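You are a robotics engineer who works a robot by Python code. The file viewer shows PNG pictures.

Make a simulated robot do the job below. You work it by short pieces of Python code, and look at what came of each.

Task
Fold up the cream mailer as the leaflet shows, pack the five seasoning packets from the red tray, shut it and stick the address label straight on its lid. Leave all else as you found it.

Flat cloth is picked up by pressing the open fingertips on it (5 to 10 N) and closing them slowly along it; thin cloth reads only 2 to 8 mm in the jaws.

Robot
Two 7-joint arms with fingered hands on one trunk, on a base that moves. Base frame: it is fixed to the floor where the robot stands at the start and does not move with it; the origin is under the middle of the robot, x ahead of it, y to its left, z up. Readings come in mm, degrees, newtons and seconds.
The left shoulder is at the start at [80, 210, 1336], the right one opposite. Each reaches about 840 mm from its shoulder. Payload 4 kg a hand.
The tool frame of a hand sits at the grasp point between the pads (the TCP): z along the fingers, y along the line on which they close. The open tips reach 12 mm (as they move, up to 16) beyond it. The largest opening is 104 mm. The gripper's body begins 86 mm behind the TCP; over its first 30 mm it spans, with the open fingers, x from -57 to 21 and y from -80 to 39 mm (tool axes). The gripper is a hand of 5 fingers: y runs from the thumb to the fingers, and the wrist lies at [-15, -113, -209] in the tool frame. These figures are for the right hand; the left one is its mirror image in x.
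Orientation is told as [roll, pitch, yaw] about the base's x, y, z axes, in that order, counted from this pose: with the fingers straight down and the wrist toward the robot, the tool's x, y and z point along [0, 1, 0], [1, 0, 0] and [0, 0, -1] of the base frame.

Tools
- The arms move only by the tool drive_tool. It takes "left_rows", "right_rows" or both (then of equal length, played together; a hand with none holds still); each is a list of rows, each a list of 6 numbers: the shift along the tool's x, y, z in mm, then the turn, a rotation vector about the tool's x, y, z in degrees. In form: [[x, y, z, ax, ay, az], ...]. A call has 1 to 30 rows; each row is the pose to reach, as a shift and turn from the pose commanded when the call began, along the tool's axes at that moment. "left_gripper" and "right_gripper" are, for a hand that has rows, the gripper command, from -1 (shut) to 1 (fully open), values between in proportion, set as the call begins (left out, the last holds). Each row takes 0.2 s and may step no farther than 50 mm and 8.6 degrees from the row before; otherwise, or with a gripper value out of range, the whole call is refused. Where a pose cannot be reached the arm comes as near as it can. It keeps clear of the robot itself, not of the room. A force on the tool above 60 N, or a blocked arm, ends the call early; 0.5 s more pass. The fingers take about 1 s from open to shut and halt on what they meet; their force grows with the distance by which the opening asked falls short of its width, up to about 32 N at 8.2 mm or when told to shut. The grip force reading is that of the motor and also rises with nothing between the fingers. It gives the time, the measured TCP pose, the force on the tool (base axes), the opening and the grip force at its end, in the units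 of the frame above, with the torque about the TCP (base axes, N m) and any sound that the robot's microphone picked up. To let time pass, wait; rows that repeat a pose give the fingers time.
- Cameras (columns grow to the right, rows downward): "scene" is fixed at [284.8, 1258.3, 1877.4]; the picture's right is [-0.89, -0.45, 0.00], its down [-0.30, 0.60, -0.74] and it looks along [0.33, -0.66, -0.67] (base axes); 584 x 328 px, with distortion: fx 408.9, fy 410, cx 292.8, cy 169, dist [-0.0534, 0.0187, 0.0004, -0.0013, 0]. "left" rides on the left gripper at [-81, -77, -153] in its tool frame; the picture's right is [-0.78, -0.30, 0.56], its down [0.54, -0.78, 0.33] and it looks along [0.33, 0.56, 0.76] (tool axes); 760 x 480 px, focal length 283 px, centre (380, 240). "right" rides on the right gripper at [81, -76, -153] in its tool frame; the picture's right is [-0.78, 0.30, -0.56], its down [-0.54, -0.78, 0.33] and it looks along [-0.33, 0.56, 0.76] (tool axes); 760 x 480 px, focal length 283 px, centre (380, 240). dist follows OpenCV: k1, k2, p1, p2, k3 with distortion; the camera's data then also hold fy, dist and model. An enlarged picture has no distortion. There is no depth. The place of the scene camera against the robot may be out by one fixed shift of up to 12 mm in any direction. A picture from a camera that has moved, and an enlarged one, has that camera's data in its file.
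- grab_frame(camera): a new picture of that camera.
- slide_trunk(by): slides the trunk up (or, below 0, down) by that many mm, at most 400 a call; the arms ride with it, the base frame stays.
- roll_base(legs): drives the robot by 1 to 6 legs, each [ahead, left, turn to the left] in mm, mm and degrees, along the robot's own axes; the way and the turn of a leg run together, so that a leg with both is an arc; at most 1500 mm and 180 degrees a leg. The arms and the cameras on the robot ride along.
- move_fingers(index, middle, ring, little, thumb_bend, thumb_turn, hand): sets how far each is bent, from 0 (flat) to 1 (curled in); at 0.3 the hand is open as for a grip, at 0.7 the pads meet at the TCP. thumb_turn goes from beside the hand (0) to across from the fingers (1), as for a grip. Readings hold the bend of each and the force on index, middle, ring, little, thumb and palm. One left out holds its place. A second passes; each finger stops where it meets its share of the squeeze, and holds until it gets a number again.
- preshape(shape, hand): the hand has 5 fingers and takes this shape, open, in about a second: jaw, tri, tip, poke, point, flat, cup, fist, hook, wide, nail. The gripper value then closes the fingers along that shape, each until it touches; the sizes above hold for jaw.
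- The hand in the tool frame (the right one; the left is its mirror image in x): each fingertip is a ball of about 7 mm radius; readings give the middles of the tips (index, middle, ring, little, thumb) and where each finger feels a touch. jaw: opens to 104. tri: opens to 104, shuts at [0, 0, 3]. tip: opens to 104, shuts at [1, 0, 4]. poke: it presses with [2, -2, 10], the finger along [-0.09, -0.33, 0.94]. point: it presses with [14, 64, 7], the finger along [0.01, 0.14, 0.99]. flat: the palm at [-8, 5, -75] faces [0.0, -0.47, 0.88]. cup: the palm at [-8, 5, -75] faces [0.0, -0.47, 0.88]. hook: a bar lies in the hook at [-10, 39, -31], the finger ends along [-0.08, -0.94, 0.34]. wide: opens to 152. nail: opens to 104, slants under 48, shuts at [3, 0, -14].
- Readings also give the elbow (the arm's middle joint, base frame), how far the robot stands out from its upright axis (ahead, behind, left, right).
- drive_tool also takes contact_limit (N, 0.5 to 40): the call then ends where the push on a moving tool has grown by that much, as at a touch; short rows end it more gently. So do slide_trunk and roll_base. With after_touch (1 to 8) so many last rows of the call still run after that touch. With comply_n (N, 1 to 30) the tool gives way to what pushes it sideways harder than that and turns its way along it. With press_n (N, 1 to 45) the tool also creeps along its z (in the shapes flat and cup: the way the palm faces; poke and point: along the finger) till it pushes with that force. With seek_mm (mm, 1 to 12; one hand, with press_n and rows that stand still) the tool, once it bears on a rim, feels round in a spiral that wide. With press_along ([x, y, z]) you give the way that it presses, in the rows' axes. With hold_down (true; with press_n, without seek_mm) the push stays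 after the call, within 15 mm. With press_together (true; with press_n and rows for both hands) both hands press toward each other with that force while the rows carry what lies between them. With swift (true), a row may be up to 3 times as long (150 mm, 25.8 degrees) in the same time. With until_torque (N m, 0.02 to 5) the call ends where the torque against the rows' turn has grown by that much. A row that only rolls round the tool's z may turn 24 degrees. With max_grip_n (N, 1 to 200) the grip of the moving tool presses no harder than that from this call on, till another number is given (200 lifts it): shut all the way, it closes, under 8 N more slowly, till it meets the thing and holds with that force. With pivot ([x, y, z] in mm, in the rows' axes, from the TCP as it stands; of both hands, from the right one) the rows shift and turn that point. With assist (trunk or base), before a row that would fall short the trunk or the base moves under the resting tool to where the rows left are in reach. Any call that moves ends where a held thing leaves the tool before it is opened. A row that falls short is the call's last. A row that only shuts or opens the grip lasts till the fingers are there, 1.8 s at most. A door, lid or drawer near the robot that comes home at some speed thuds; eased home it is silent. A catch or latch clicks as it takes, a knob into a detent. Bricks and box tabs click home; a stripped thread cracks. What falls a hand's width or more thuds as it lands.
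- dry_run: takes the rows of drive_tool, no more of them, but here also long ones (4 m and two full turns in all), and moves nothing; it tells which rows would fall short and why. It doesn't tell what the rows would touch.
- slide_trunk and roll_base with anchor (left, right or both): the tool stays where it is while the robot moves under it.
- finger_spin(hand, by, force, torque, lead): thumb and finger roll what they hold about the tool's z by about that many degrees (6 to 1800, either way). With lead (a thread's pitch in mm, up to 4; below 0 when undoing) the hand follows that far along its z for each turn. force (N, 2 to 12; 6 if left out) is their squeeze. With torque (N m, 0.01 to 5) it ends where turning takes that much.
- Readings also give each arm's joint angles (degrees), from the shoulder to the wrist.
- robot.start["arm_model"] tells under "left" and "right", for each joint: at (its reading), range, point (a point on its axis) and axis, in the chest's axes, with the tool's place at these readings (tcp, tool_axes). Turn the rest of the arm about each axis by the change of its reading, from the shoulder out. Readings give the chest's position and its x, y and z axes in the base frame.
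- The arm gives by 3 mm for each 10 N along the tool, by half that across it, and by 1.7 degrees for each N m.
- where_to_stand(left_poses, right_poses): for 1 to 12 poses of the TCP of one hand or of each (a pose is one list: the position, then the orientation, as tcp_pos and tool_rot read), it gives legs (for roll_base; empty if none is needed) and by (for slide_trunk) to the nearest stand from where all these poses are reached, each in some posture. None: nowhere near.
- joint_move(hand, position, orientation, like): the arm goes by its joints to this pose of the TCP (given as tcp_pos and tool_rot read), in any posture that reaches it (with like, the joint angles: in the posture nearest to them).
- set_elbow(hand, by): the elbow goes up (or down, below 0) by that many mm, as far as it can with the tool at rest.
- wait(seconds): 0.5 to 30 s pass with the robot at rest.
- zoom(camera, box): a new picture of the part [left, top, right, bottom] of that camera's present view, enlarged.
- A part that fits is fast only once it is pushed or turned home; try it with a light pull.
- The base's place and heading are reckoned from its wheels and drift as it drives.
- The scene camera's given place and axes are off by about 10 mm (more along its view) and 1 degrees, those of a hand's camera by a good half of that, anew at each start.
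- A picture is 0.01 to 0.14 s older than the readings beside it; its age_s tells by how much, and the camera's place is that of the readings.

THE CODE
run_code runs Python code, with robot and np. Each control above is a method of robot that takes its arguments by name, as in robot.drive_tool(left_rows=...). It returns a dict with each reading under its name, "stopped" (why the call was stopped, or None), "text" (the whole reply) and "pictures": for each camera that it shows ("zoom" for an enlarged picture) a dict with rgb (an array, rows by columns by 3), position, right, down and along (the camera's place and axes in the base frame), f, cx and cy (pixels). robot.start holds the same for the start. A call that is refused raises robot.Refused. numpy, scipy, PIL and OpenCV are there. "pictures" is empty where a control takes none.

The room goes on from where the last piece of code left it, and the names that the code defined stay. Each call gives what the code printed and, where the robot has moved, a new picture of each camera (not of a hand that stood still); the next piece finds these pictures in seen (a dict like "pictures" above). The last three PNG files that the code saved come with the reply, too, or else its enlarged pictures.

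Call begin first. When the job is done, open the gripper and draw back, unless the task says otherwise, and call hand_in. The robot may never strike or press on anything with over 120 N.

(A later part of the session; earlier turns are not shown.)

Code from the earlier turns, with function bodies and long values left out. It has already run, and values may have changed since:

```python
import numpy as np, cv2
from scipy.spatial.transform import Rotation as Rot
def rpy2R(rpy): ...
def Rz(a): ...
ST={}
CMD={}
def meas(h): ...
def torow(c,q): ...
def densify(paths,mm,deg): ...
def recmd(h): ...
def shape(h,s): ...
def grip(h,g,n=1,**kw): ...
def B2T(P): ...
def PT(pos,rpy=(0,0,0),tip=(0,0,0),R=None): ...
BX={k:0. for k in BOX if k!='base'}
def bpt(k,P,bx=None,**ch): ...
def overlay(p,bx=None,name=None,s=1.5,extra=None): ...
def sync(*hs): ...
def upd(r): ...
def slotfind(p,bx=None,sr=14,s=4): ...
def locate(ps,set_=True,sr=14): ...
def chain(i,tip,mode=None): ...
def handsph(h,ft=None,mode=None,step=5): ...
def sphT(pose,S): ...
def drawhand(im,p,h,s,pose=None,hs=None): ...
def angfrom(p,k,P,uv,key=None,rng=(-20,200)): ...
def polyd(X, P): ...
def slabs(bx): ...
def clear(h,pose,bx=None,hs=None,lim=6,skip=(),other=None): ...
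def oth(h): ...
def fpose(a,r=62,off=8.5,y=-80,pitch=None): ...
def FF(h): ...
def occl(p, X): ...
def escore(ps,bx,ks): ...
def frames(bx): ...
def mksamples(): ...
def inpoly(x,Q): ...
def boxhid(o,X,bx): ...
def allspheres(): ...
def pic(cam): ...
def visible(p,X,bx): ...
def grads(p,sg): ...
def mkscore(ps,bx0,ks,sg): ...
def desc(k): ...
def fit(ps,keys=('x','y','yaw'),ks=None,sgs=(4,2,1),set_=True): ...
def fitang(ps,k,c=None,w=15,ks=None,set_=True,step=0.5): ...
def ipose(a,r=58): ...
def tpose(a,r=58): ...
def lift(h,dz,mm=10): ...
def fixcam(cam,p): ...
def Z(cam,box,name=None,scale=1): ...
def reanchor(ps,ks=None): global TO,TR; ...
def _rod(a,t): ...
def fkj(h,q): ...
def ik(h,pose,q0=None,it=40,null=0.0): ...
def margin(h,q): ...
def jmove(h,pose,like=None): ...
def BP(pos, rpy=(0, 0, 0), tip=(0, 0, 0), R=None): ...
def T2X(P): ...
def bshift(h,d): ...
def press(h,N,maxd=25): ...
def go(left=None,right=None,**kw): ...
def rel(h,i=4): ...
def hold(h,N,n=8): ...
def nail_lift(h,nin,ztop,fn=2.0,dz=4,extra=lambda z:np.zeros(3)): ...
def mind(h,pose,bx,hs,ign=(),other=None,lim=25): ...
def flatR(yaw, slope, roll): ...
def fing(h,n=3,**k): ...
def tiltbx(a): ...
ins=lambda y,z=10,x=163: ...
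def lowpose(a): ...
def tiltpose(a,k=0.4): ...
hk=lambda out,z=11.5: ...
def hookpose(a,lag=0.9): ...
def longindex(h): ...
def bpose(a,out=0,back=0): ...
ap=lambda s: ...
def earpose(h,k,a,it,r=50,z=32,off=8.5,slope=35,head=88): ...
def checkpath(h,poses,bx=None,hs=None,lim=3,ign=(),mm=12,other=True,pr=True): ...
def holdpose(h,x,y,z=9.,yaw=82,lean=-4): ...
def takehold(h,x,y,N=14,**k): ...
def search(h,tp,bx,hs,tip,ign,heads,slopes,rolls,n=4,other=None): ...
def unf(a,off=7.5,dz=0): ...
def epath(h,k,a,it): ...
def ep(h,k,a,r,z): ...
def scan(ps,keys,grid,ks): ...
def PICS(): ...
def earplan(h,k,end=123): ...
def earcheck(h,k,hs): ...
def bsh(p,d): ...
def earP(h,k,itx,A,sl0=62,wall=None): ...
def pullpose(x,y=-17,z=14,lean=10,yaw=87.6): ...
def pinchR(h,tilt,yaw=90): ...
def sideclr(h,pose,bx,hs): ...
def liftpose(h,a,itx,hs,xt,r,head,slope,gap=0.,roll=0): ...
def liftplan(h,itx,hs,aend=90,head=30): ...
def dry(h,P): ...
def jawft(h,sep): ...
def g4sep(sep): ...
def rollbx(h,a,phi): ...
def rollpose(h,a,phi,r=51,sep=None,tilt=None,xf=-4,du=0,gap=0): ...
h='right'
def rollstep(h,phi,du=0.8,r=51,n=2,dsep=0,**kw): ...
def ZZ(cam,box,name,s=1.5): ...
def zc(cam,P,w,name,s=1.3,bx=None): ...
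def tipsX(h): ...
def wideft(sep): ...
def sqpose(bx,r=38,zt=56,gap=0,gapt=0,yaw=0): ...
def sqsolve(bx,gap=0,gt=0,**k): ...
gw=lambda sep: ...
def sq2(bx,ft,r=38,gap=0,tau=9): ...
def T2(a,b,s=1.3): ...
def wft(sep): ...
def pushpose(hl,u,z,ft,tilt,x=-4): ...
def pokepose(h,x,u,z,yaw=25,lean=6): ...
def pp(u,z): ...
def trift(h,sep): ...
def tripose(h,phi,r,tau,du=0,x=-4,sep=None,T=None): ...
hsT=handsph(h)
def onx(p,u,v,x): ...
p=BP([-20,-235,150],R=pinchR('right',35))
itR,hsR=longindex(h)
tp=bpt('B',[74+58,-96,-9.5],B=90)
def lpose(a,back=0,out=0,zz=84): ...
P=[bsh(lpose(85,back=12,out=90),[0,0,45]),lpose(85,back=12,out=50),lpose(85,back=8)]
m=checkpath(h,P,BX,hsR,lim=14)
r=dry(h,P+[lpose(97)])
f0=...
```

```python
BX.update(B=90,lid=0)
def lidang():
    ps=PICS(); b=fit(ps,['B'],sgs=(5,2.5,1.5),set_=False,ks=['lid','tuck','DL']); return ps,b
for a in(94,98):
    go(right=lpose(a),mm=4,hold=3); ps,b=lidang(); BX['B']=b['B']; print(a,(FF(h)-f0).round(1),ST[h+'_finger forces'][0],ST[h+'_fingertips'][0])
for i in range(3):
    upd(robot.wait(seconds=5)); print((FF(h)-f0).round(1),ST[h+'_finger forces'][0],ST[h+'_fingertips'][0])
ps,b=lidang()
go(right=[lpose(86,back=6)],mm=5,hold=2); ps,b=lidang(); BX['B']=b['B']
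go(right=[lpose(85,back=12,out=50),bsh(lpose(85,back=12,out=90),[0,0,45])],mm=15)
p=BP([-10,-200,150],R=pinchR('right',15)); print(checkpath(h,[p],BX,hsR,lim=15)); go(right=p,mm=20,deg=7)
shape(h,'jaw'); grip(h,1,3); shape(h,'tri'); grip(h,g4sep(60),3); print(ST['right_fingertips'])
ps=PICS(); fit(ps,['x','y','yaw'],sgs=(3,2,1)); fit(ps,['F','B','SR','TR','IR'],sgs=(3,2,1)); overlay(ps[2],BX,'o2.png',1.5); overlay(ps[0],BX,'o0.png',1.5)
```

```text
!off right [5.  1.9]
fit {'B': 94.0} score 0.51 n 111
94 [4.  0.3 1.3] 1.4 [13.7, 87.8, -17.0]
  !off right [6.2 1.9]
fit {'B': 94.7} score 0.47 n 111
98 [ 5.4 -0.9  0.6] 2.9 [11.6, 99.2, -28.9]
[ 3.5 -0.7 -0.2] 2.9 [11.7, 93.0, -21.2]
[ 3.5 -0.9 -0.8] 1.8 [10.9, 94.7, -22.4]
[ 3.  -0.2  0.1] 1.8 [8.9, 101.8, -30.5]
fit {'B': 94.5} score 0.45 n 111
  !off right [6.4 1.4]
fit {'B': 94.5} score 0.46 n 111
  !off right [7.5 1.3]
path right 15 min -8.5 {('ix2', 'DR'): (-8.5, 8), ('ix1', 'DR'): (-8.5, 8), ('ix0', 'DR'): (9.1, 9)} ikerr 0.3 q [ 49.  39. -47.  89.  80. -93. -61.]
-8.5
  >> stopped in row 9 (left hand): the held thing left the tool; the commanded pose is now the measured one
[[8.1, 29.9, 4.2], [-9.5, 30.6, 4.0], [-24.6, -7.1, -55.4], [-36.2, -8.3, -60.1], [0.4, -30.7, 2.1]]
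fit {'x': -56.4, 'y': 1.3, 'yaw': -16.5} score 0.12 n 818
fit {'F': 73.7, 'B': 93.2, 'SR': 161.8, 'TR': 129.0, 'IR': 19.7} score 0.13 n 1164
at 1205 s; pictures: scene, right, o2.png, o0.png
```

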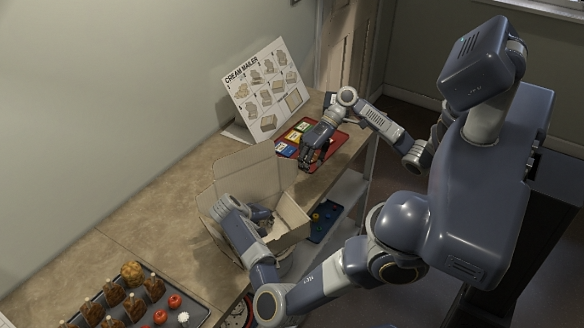

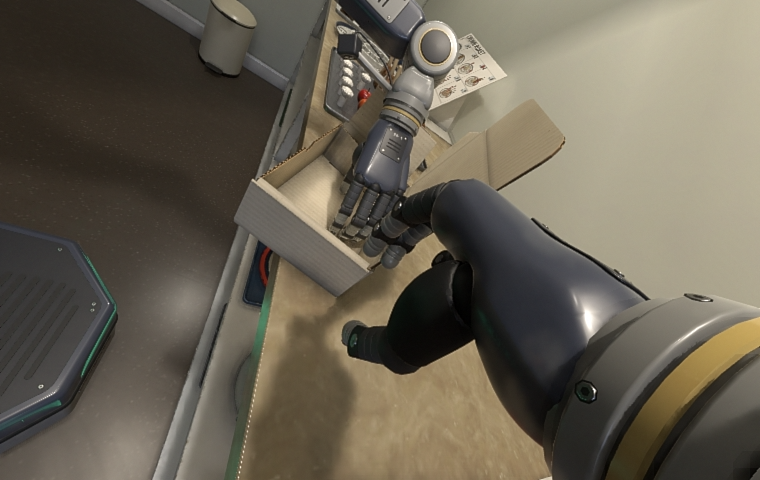

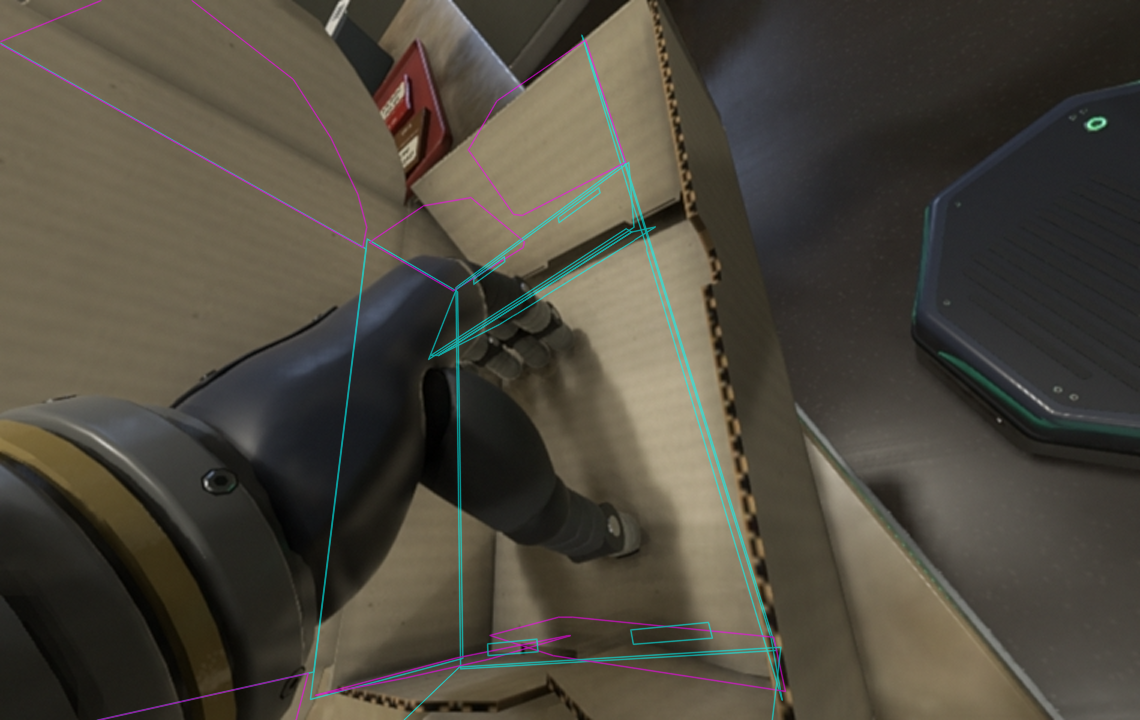

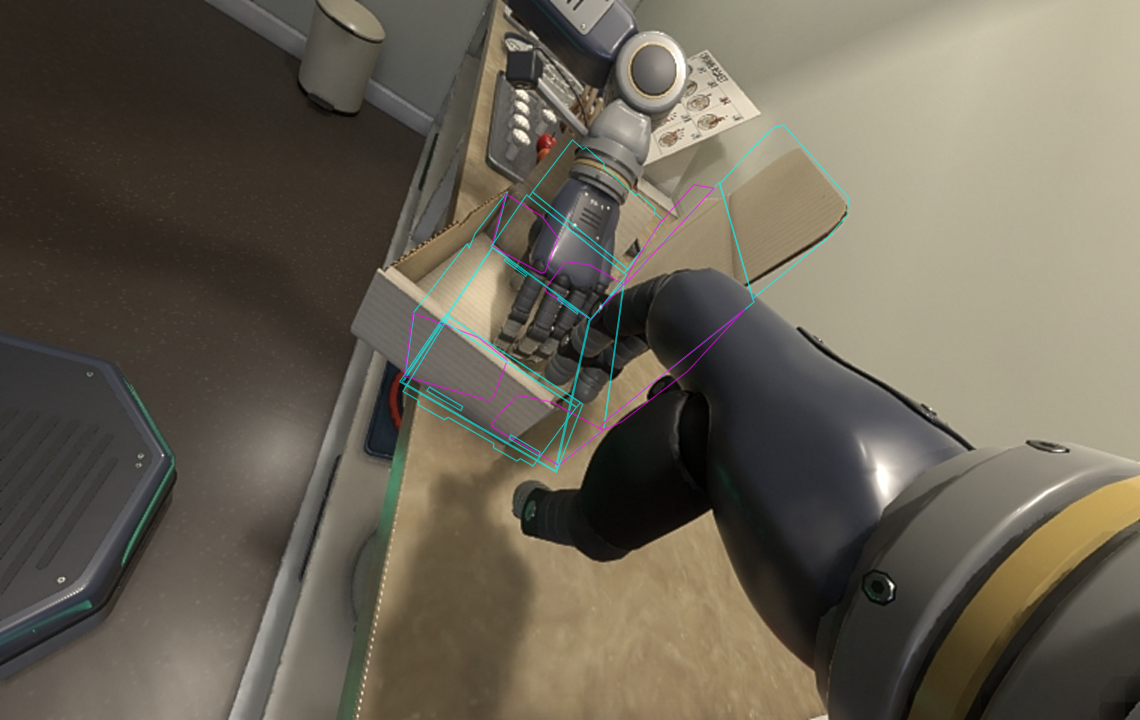

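```python
upd(robot.wait(seconds=.5)); print(FF('left'),ST['left_finger forces'],[B2T(meas('left')[0]+meas('left')[1]@np.array(t)).round(1).tolist() for t in ST['left_fingertips']])
ps=PICS(); ZZ('scene',[180,120,340,290],'z1.png',2.2)
res=[]
for x in(-70,-85,-100):
  for y in(-10,5,20):
    for yaw in(-30,-22,-14):
        BX.update(x=x,y=y,yaw=yaw,F=90,B=90,lid=0,SR=87,TR=64,IR=88,SL=66); 
        f,n=mkscore(ps,BX,['base','F','SR','IR','TR','B','lid','tuck'],6); res.append((f(BX),x,y,yaw))
res.sort(reverse=True); best=None
for _,x,y,yaw in res[:5]:
    BX.update(x=x,y=y,yaw=yaw); b=fit(ps,['x','y','yaw'],ks=['base','F','SR','IR','TR','B','eFL'],sgs=(8,4,2),set_=False); f,n=mkscore(ps,b,['base','F','SR','IR','TR','B'],2); sc=f(b)
    if best is None or sc>best[0]: best=(sc,b)
BX.update(best[1]); overlay(ps[2],BX,'o2.png',1.5); overlay(ps[0],BX,'o0.png',1.5)
```

```text
[-0.2 -0.2  3.1] [0.0, 0.3, 0.0, 0.1, 3.0, 0.0] [[-80.3, -17.7, 5.3], [-63.6, -20.2, 7.2], [-47.0, -21.8, 12.3], [-33.2, -23.5, 28.0], [-65.3, 79.3, 7.3]]
fit {'x': -85.4, 'y': 19.9, 'yaw': -24.6} score 0.62 n 389
fit {'x': -85.3, 'y': 20.0, 'yaw': -24.6} score 0.62 n 389
fit {'x': -85.3, 'y': 20.0, 'yaw': -24.6} score 0.62 n 389
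fit {'x': -85.3, 'y': 20.0, 'yaw': -24.7} score 0.62 n 389
fit {'x': -85.3, 'y': 20.0, 'yaw': -24.6} score 0.62 n 389
at 1206 s; pictures: scene, z1.png, o2.png, o0.png
```

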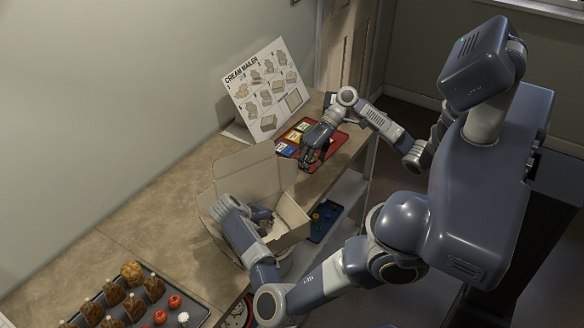

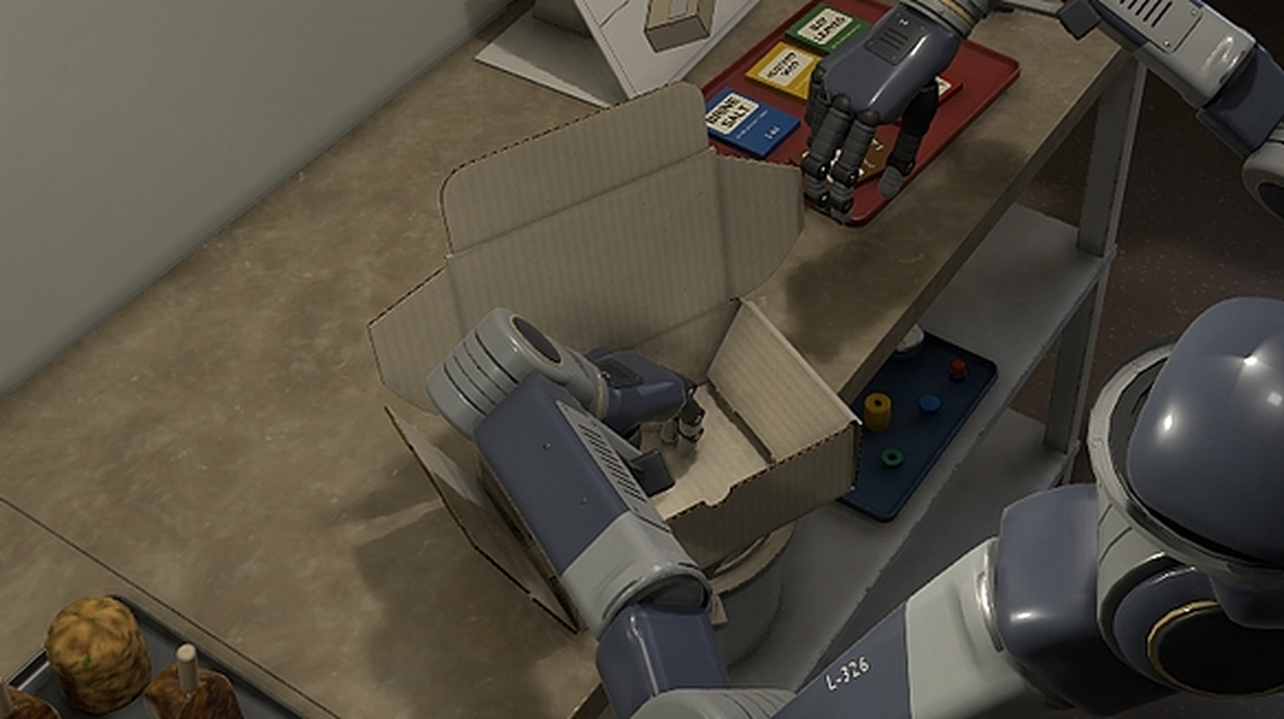

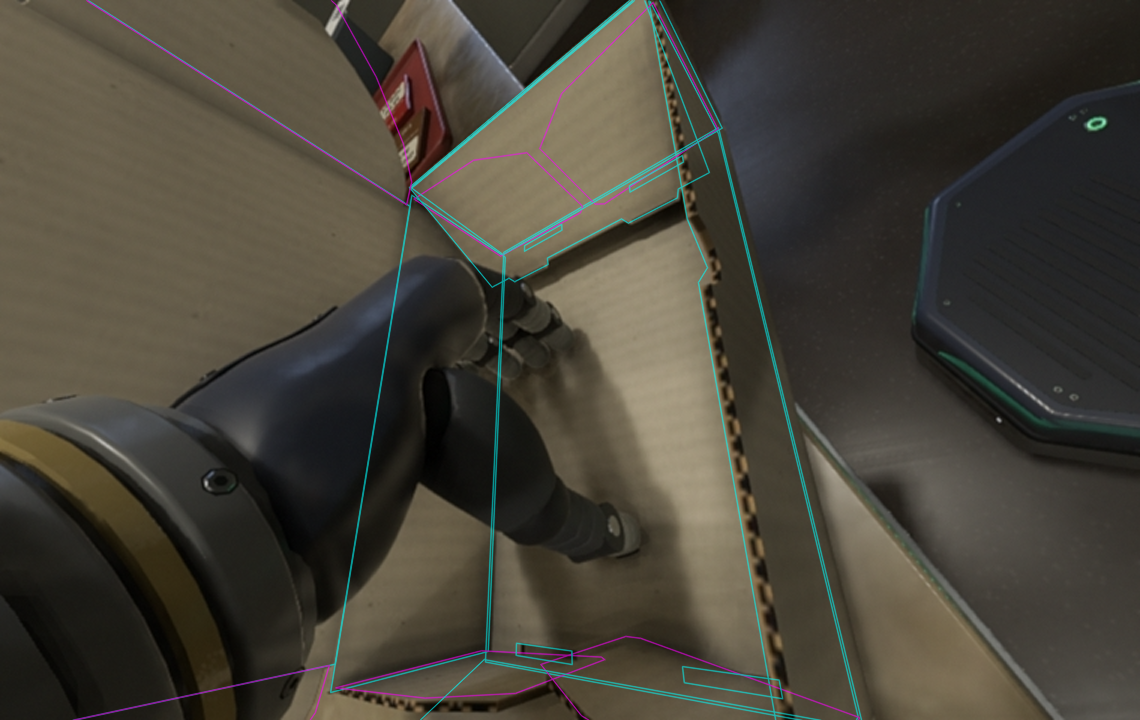

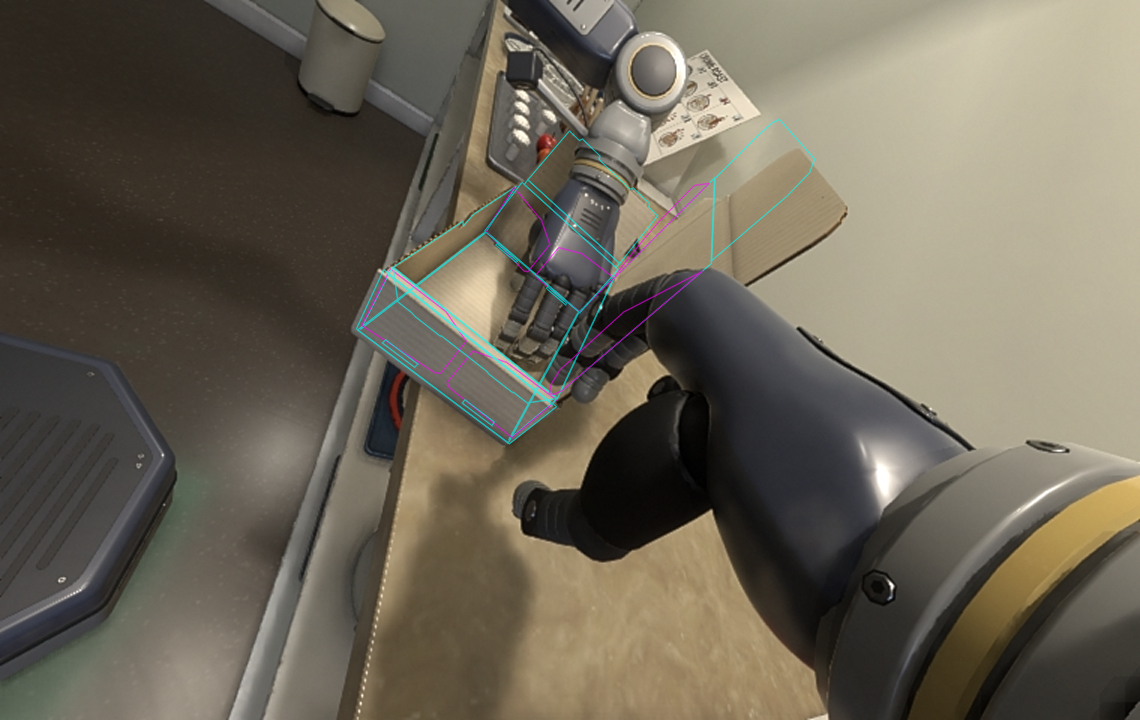

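```python
fit(ps,['lid'],ks=['lid','tuck','DL'],sgs=(10,5,2)); fit(ps,['B','lid','tuck','DL','DR','eFL','eBL','SL'],sgs=(4,2,1))
hl='left'; recmd(hl); ftl=np.array(ST['left_fingertips']); print(clear(hl,meas(hl),BX,lim=10))
def rotabout(pose,pt,R): return (pt+R@(pose[0]-pt),R@pose[1])
th=CMD[hl][0]+CMD[hl][1]@ftl[4]; ax=CMD[hl][1]@[1,0,0]
for sg in(1,-1):
    p=rotabout(CMD[hl],th,Rot.from_rotvec(ax*np.radians(4*sg)).as_matrix())
    if (p[0]+p[1]@ftl[0])[2]>(CMD[hl][0]+CMD[hl][1]@ftl[0])[2]: break
go(left=p,deg=2,hold=1); go(left=[CMD[hl]]*6,press_n=7); go(left=CMD[hl],hold=1); print(FF(hl),ST['left_finger forces'])
thT=B2T(meas(hl)[0]+meas(hl)[1]@np.array(ST['left_fingertips'][4])); thX=T2X(thT); print(thT,thX)
grip(h,-0.9,3); ft=np.array(ST['right_fingertips']); hsT=handsph(h); tipT=(ft[0]+ft[1])/2
def bxat(yaw): 
    cxy=thT[:2]-(Rz(yaw)@thX)[:2]; return dict(BX,x=cxy[0],y=cxy[1],yaw=yaw)
def fpush(yaw,gap=0):
    bx=bxat(yaw); return PT(bpt('F',[-74-35,-85,-9.5-gap],bx),R=Rz(yaw*0.5)@rpy2R([0,-38,0]),tip=tipT)
print(bxat(0)['x'],bxat(0)['y'],clear(h,fpush(-24),bxat(-24),hsT,lim=10,other=oth(h)),clear(h,fpush(0),bxat(0),hsT,lim=10,other=oth(h)),clear(hl,meas(hl),bxat(0),lim=10))
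P=[bsh(CMD[h],[-90,-30,0]),bsh(fpush(BX['yaw'],30),[0,0,80]),fpush(BX['yaw'],25),fpush(BX['yaw'],8)]; m=checkpath(h,P,BX,hsT,lim=12); r=dry(h,P+[fpush(0)])
```

```text
fit {'lid': 11.9} score 0.26 n 220
fit {'B': 88.0, 'lid': 14.0, 'tuck': 0.1, 'DL': -14.4, 'DR': 29.2, 'eFL': 99.6, 'eBL': 93.2, 'SL': 67.4} score 0.39 n 883
{('md2', 'base'): -1.3, ('th2', 'base'): -1.2, ('rg2', 'base'): 3.8, ('ix2', 'base'): -3.2, ('lt2', 'B'): 1.7, ('lt0', 'B'): 7.7, ('lt1', 'B'): 4.5, ('palm', 'lid'): 6.6, ('lt0', 'lid'): 8.1, ('lt1', 'lid'): 9.8, ('md2', 'table'): 0.2, ('th2', 'table'): 0.3, ('rg2', 'table'): 5.3, ('ix2', 'table'): -1.7}
  !off left [4.2 0.4]
[-1.6  0.5  7.8] [0.0, 0.1, 0.1, 0.1, 7.3, 0.0]
[-63.8  79.5  10. ] [-5.3 63.2 10. ]
-58.56897860818415 16.333281675859247 {('rg0', 'F'): 5.7, ('md2', 'F'): -7.3, ('ix1', 'F'): 5.5, ('md1', 'F'): -7.3, ('rg1', 'F'): 5.7, ('md0', 'F'): 0.6, ('ix2', 'F'): 2.0, ('rg1', 'eFR'): 6.6, ('rg0', 'eFR'): 6.6, ('rg1', 'SR'): 6.2, ('rg0', 'SR'): 6.2, ('rg1', 'TR'): 6.8, ('rg0', 'TR'): 6.8, ('md2', 'IR'): -0.1, ('md1', 'IR'): 0.2, ('rg1', 'IR'): 6.8, ('rg0', 'IR'): 6.8} {('md2', 'F'): -5.6, ('ix1', 'F'): 3.7, ('md1', 'F'): -5.6, ('md0', 'F'): 1.5, ('ix2', 'F'): 0.2, ('md1', 'eFR'): 9.9, ('md2', 'IR'): 0.4, ('md1', 'IR'): 0.4, ('ix2', 'IR'): 9.3} {('md2', 'base'): 8.3, ('th2', 'base'): 1.8, ('ix2', 'base'): 6.4, ('wrist', 'lid'): 5.7, ('wrist', 'tuck'): 8.0, ('wrist', 'DL'): 5.0, ('md2', 'table'): 9.8, ('th2', 'table'): 3.3, ('ix2', 'table'): 7.9}
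path right 36 min 0.6 {('md2', 'F'): (0.6, 35), ('md1', 'F'): (0.6, 35), ('ix2', 'F'): (10.0, 35), ('md0', 'F'): (5.9, 35), ('md2', 'IR'): (6.2, 35), ('md1', 'IR'): (6.2, 35)} ikerr 0.3 q [ 39. -42. -62.  90.  54.  40. -80.]
every row is in reach
right fingertips at the last pose, as now bent (base frame): [[662.0, 517.0, 899.0], [659.0, 501.0, 899.0], [611.0, 489.0, 938.0], [605.0, 478.0, 943.0], [651.0, 510.0, 894.0]]
at 1210 s; pictures: scene, right, left
```

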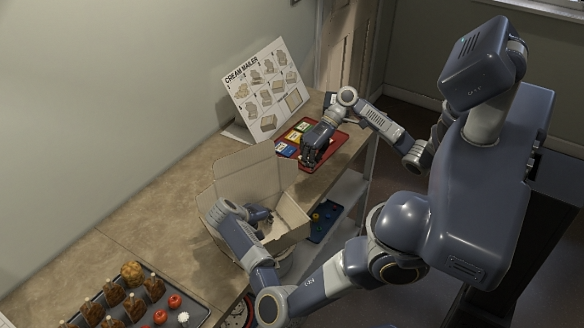

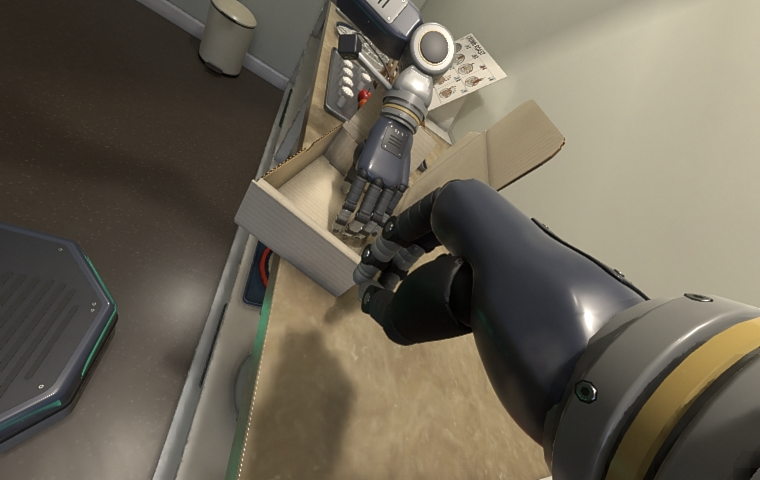

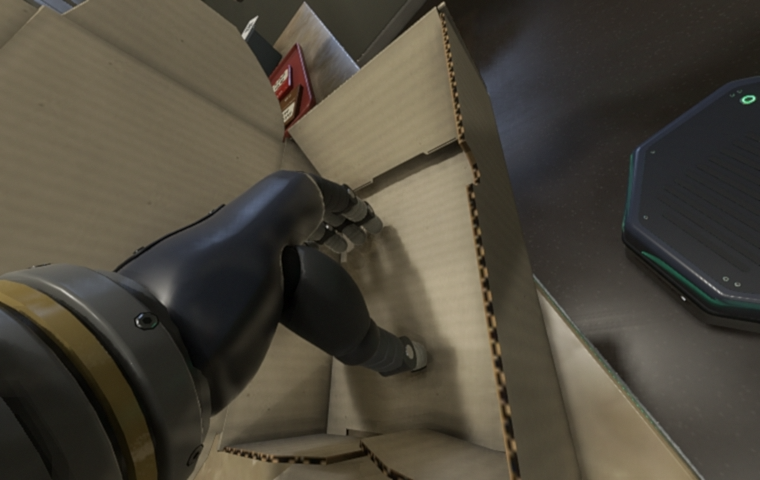

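```python
def fpush(yaw,gap=0):
    bx=bxat(yaw); return PT(bpt('F',[-74-32,-85,-9.5-gap],bx),R=Rz(yaw*0.7+4)@rpy2R([0,-50,0]),tip=tipT)
y0=BX['yaw']; print(clear(h,fpush(y0),bxat(y0),hsT,lim=8,other=oth(h)),clear(h,fpush(0),bxat(0),hsT,lim=8,other=oth(h)))
P=[bsh(CMD[h],[-90,-30,0]),bsh(fpush(y0,30),[0,0,80]),fpush(y0,25),fpush(y0,10)]; m=checkpath(h,P,BX,hsT,lim=12); r=dry(h,P+[fpush(0)])
if m>4 and 'fall short' not in r['text']:
    go(right=P[:3],mm=18,deg=7); go(right=P[3],mm=8,hold=2)
    r=go(right=[fpush(y) for y in np.linspace(y0,0,7)],mm=4,hold=3); print(r['stopped'],FF(h),FF(hl))
    go(right=[fpush(0,25),bsh(fpush(0,30),[0,-30,70])],mm=12,hold=1); BX.update(bxat(0))
ps=PICS(); fit(ps,['x','y','yaw'],ks=['base','F','SR','IR','TR','B','eFL','SL'],sgs=(6,3,1.5)); fit(ps,['B','lid','DL','DR','SR','TR','IR'],sgs=(3,2,1)); overlay(ps[2],BX,'o2.png',1.5); overlay(ps[0],BX,'o0.png',1.5); overlay(ps[1],BX,'o1.png',1.5)
```

```text
{('md2', 'F'): -3.4, ('md1', 'F'): -3.4, ('ix2', 'F'): 1.8, ('md0', 'F'): 5.4, ('md2', 'IR'): 1.8, ('md1', 'IR'): 1.8} {('md2', 'F'): -2.3, ('md1', 'F'): -2.3, ('ix2', 'F'): 0.7, ('md0', 'F'): 6.6, ('md2', 'IR'): 2.6, ('md1', 'IR'): 2.6}
path right 36 min 6.6 {('md2', 'F'): (6.6, 35), ('md1', 'F'): (6.6, 35), ('ix2', 'F'): (11.8, 35), ('md2', 'IR'): (11.0, 35), ('md1', 'IR'): (11.0, 35)} ikerr 58.6 q [  72.  -64.  -28.   83.  120.  -57. -170.]
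every row is in reach
right fingertips at the last pose, as now bent (base frame): [[662.0, 518.0, 896.0], [660.0, 501.0, 896.0], [605.0, 486.0, 924.0], [599.0, 475.0, 928.0], [652.0, 510.0, 889.0]]
fit {'x': -86.7, 'y': 20.2, 'yaw': -24.7} score 0.60 n 403
fit {'B': 88.2, 'lid': 13.5, 'DL': -18.9, 'DR': 28.4, 'SR': 85.7, 'TR': 78.3, 'IR': 73.5} score 0.39 n 843
at 1210 s; pictures: scene, o2.png, o0.png, o1.png
```

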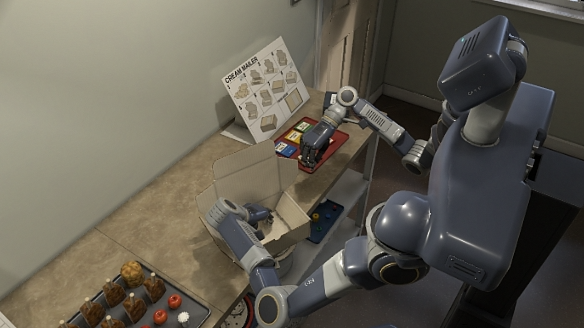

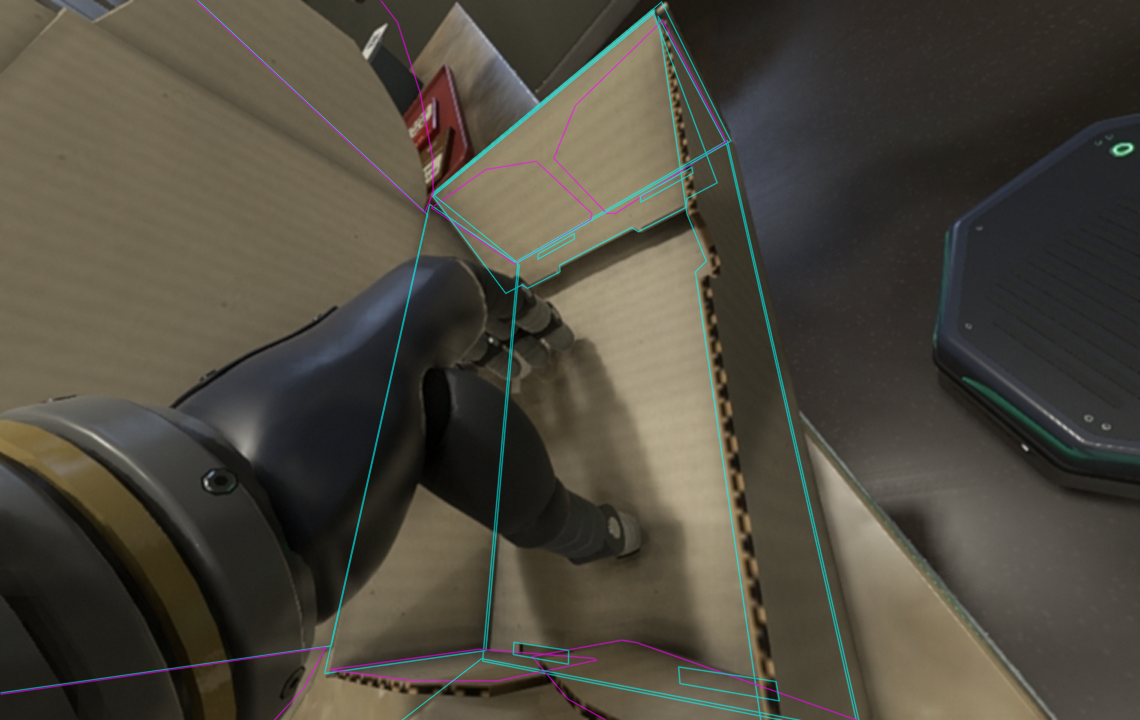

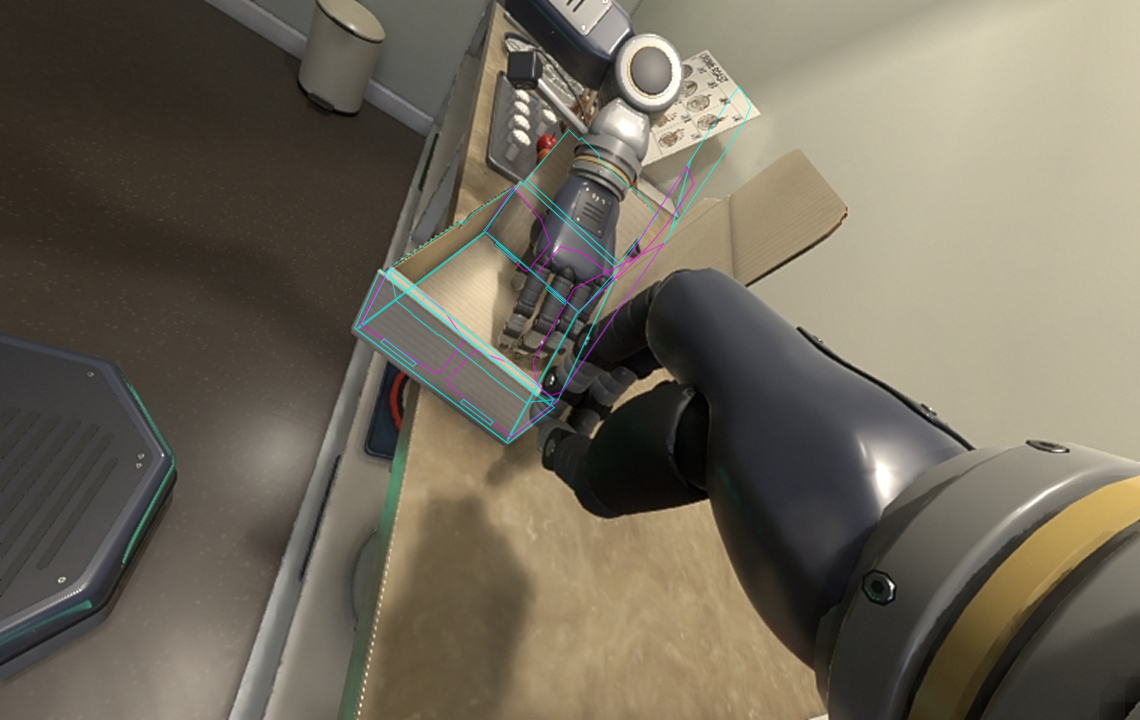

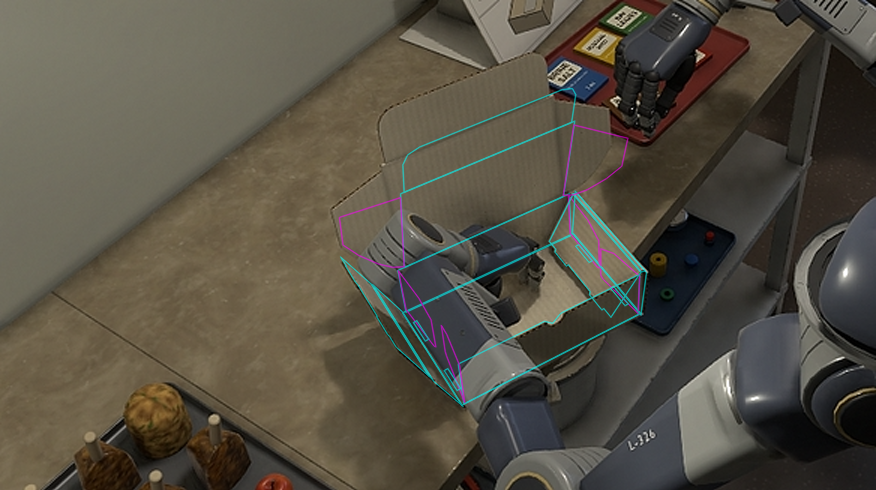

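```python
BX.update(lid=-6,DL=0,DR=25,TR=66,IR=86); fit(ps,['B','lid','DL','DR'],ks=['B','lid','tuck','DL','DR','eBL'],sgs=(4,2,1))
def safe(h,P,hs=None,bx=None,ign=(),need=3,lim=12,extra=()):
    hs=hs or handsph(h); ot=oth(h); worst={}
    for i,p in enumerate(densify({h:P},10,4)[h]):
        for k,v in clear(h,p,bx or BX,hs,lim=lim,other=ot).items():
            if not any((a in('*',k[0]) and b in('*',k[1])) for a,b in ign) and v<worst.get(k,(99,))[0]: worst[k]=(v,i)
    m=min([v[0] for v in worst.values()],default=lim)
    Q=list(P)+list(extra); Q=Q if len(Q)<=30 else [Q[int(i)] for i in np.linspace(0,len(Q)-1,30)]
    t=robot.dry_run(**{h+'_rows':[torow(CMD[h],p) for p in Q]})['text']; ok='fall short' not in t
    print('safe',h,'min',m,dict(sorted(worst.items(),key=lambda kv:kv[1][0])[:5]),'' if ok else t[:300])
    if m<need or not ok: raise RuntimeError('path not safe')
y0=BX['yaw']; thX=T2X(thT)
P=[bsh(CMD[h],[-90,-30,0]),bsh(fpush(y0,30),[0,0,80]),fpush(y0,25),fpush(y0,10)]
safe(h,P,hsT,extra=[fpush(0)])
go(right=P[:3],mm=18,deg=7); go(right=P[3],mm=8,hold=2)
r=go(right=[fpush(y,1.5) for y in np.linspace(y0,0,7)],mm=4,hold=3); print(r['stopped'],FF(h),FF(hl))
go(right=[fpush(0,25),bsh(fpush(0,30),[0,-30,70])],mm=12,hold=1); BX.update(bxat(0))
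ps=PICS(); fit(ps,['x','y','yaw'],ks=['base','F','SR','IR','TR','B','eFL','SL'],sgs=(6,3,1.5)); fit(ps,['B','lid','DL','DR'],sgs=(3,2,1)); overlay(ps[2],BX,'o2.png',1.5); overlay(ps[0],BX,'o0.png',1.5); overlay(ps[1],BX,'o1.png',1.5)
```

```text
fit {'B': 88.5, 'lid': -6.3, 'DL': -1.5, 'DR': 23.7} score 0.44 n 336
safe right min 6.6 {('md2', 'F'): (6.6, 44), ('md1', 'F'): (6.6, 44), ('md2', 'IR'): (11.2, 44), ('md1', 'IR'): (11.2, 44), ('ix2', 'F'): (11.8, 44)} 
None [-1.  -0.   0.1] [ 2.5 -1.   7.3]
fit {'x': -54.0, 'y': 19.2, 'yaw': -1.3} score 0.54 n 398
fit {'B': 89.5, 'lid': -5.9, 'DL': -1.9, 'DR': 22.1} score 0.39 n 895
at 1228 s; pictures: scene, right, o2.png, o0.png, o1.png
```

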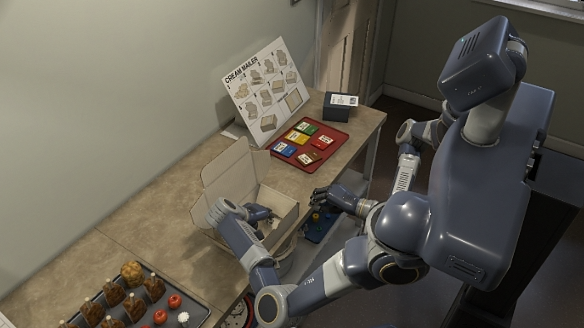

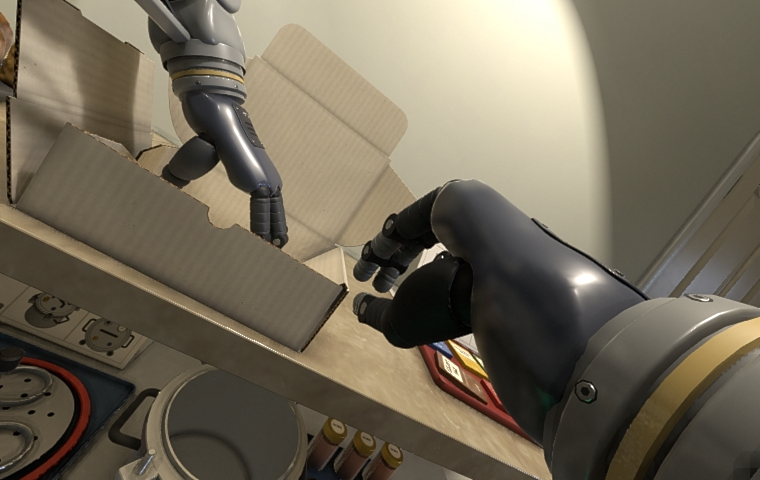

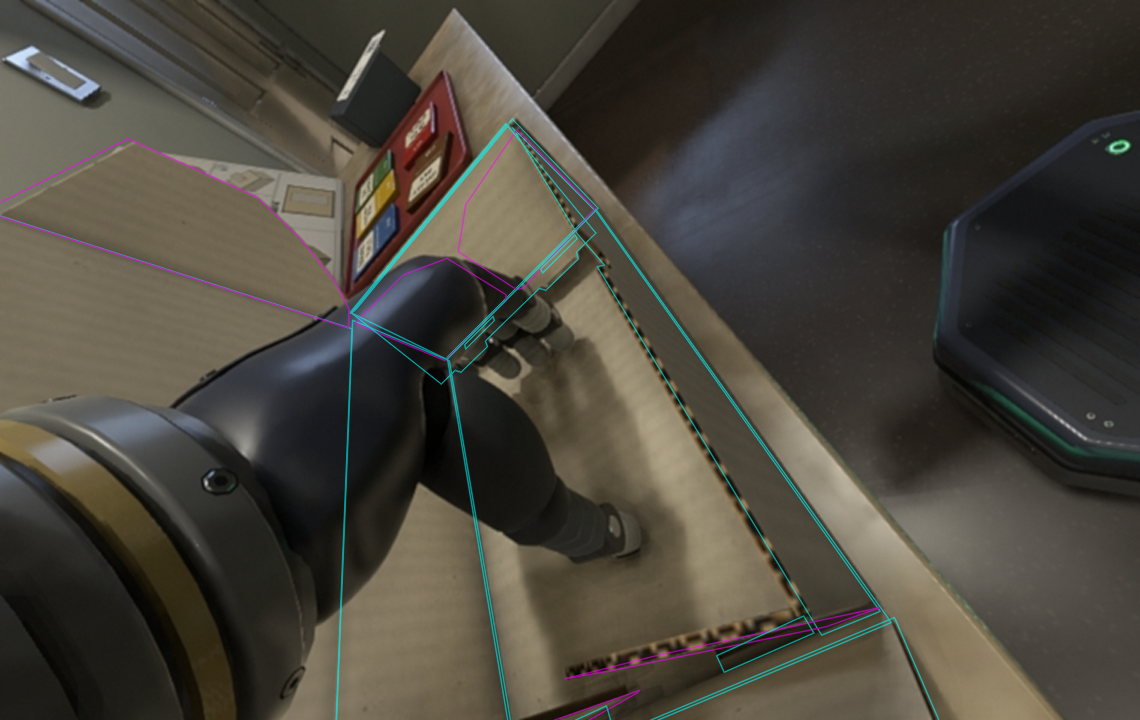

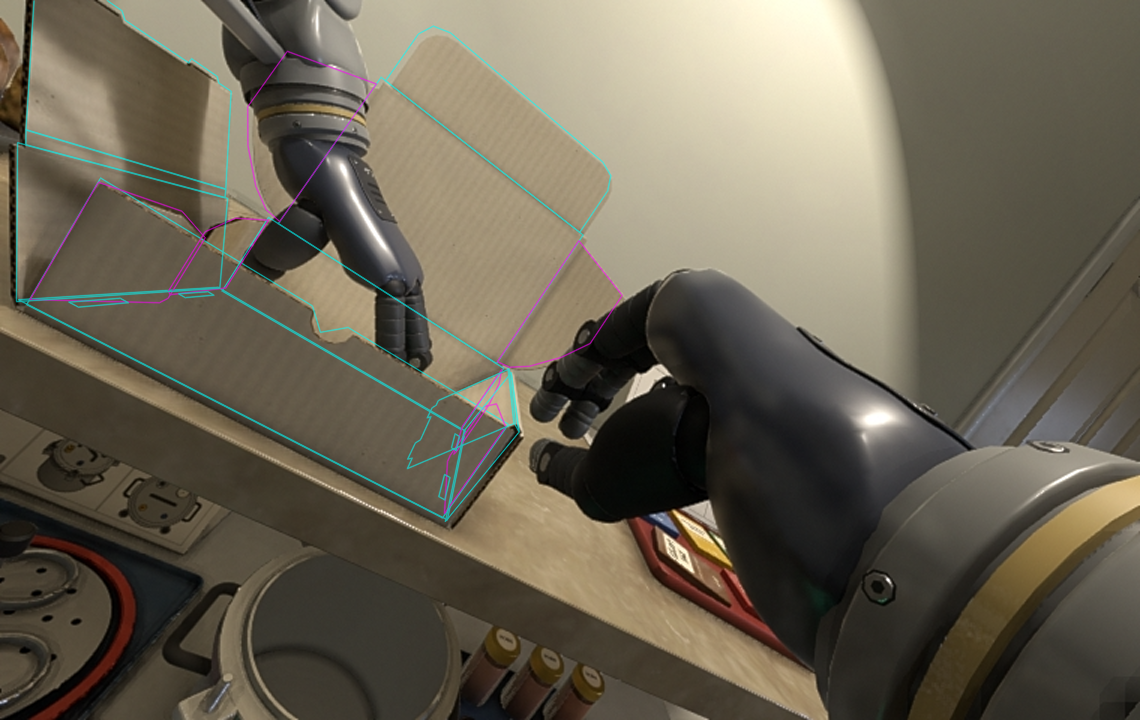

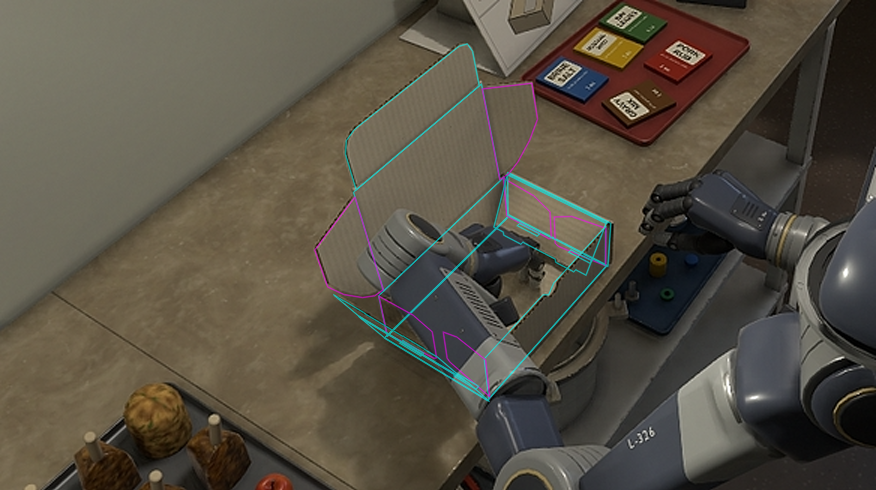

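```python
recmd(hl); lift(hl,8,4)
p=holdpose('left',-12,35,15); safe(hl,[p],ign=[('*','base'),('*','table')],need=2); go(left=p,mm=6,deg=3,hold=3)
go(left=[CMD[hl]]*10,press_n=18); go(left=CMD[hl],hold=2); print(FF(hl),ST['left_finger forces'])
grip(h,g4sep(56),3); hsT=handsph(h)
ps=PICS(); fit(ps,['x','y','yaw'],sgs=(2,1)); fit(ps,['F','B','lid','SR','IR'],sgs=(2,1))
def tripose(h,phi,r,tau,du=0,x=-8,sep=None,T=None):
    s=1 if h=='left' else -1; S='L' if s>0 else 'R'; T=np.interp(phi,[150,180],[65,80]) if T is None else T; bx=dict(BX,**{'S'+S:90,'T'+S:T,'I'+S:phi-T})
    f=T2X(bpt('I'+S,[x,s*(193+r),-7.9],bx))
    if sep is None: sep=(123.4+du-s*f[1])/np.cos(np.radians(tau))
    ft=trift(h,sep); return BP(f,R=pinchR(h,tau),tip=(ft[0]+ft[1])/2),sep,bx
p1,sp,bx=tripose(h,152,35,6,du=1); pa=bsh(p1,[0,0,3]); P=[bsh(CMD[h],[0,-10,60]),bsh(pa,[-15,0,75]),bsh(pa,[0,0,30]),pa]
safe(h,P,hsT,need=2)
go(right=P[:2],mm=15,deg=7); go(right=P[2:],mm=8,hold=3); sync(h); f0=FF(h); c=bpt('TR',[-72,-192,0])
for phi,r,tau,ds in((152,35,6,6),(156,35,6,0),(166,33,4,0),(175,31,4,0),(180,30,4,0.5)):
    p,sp,bx=tripose(h,phi,r,tau,du=1.5)
    rr=go(right=p,right_gripper=g4sep(sp+ds),mm=4,deg=3,hold=2); print(phi,round(sp+ds),(FF(h)-f0).round(1),ST[h+'_finger forces'],tipsX(h)[[0,1,4]].round(1).tolist())
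    if rr['stopped']: break
zb=zc('left',bpt('base',[-25,-108,0]),28,'z1.png',1.3); za=zc('right',c,40,'z2.png',1.3)
```

```text
safe left min 7.6 {('th2', 'eFL'): (7.6, 3), ('th1', 'eFL'): (7.6, 3)} 
  !off left [5.3 0.5]
[-2.9 -0.  18.8] [0.0, 6.4, 0.1, 0.0, 13.0, 0.1]
fit {'x': -53.9, 'y': 16.4, 'yaw': -1.2} score 0.40 n 953
fit {'F': 90.4, 'B': 91.3, 'lid': -10.0, 'SR': 88.8, 'IR': 87.2} score 0.44 n 908
safe right min 6.7 {('rg2', 'TR'): (6.7, 38), ('rg1', 'TR'): (6.7, 38), ('rg2', 'IR'): (6.7, 38), ('rg1', 'IR'): (6.7, 38), ('ix2', 'IR'): (10.5, 38)} 
152 44 [-0.2 -0.3 -0.2] [0.0, 0.0, 0.0, 0.0, 1.5, 0.0] [[-17.0, -84.8, 50.3], [1.1, -85.2, 50.2], [-7.6, -125.3, 47.9]]
156 36 [-0.6 -6.   0.2] [0.1, 0.2, 0.0, 0.0, 4.6, 0.0] [[-14.6, -95.6, 47.2], [2.2, -95.2, 47.2], [-8.0, -123.3, 45.8]]
  >> stopped in row 2 (right hand): the held thing left the tool; the commanded pose is now the measured one
166 31 [-1.2  0.7  0.9] [0.3, 0.5, 0.0, 0.0, 0.8, 0.0] [[-15.4, -90.0, 46.0], [2.4, -90.4, 44.7], [-6.2, -123.1, 42.0]]
at 1248 s; pictures: scene, right, left, z1.png, z2.png
```

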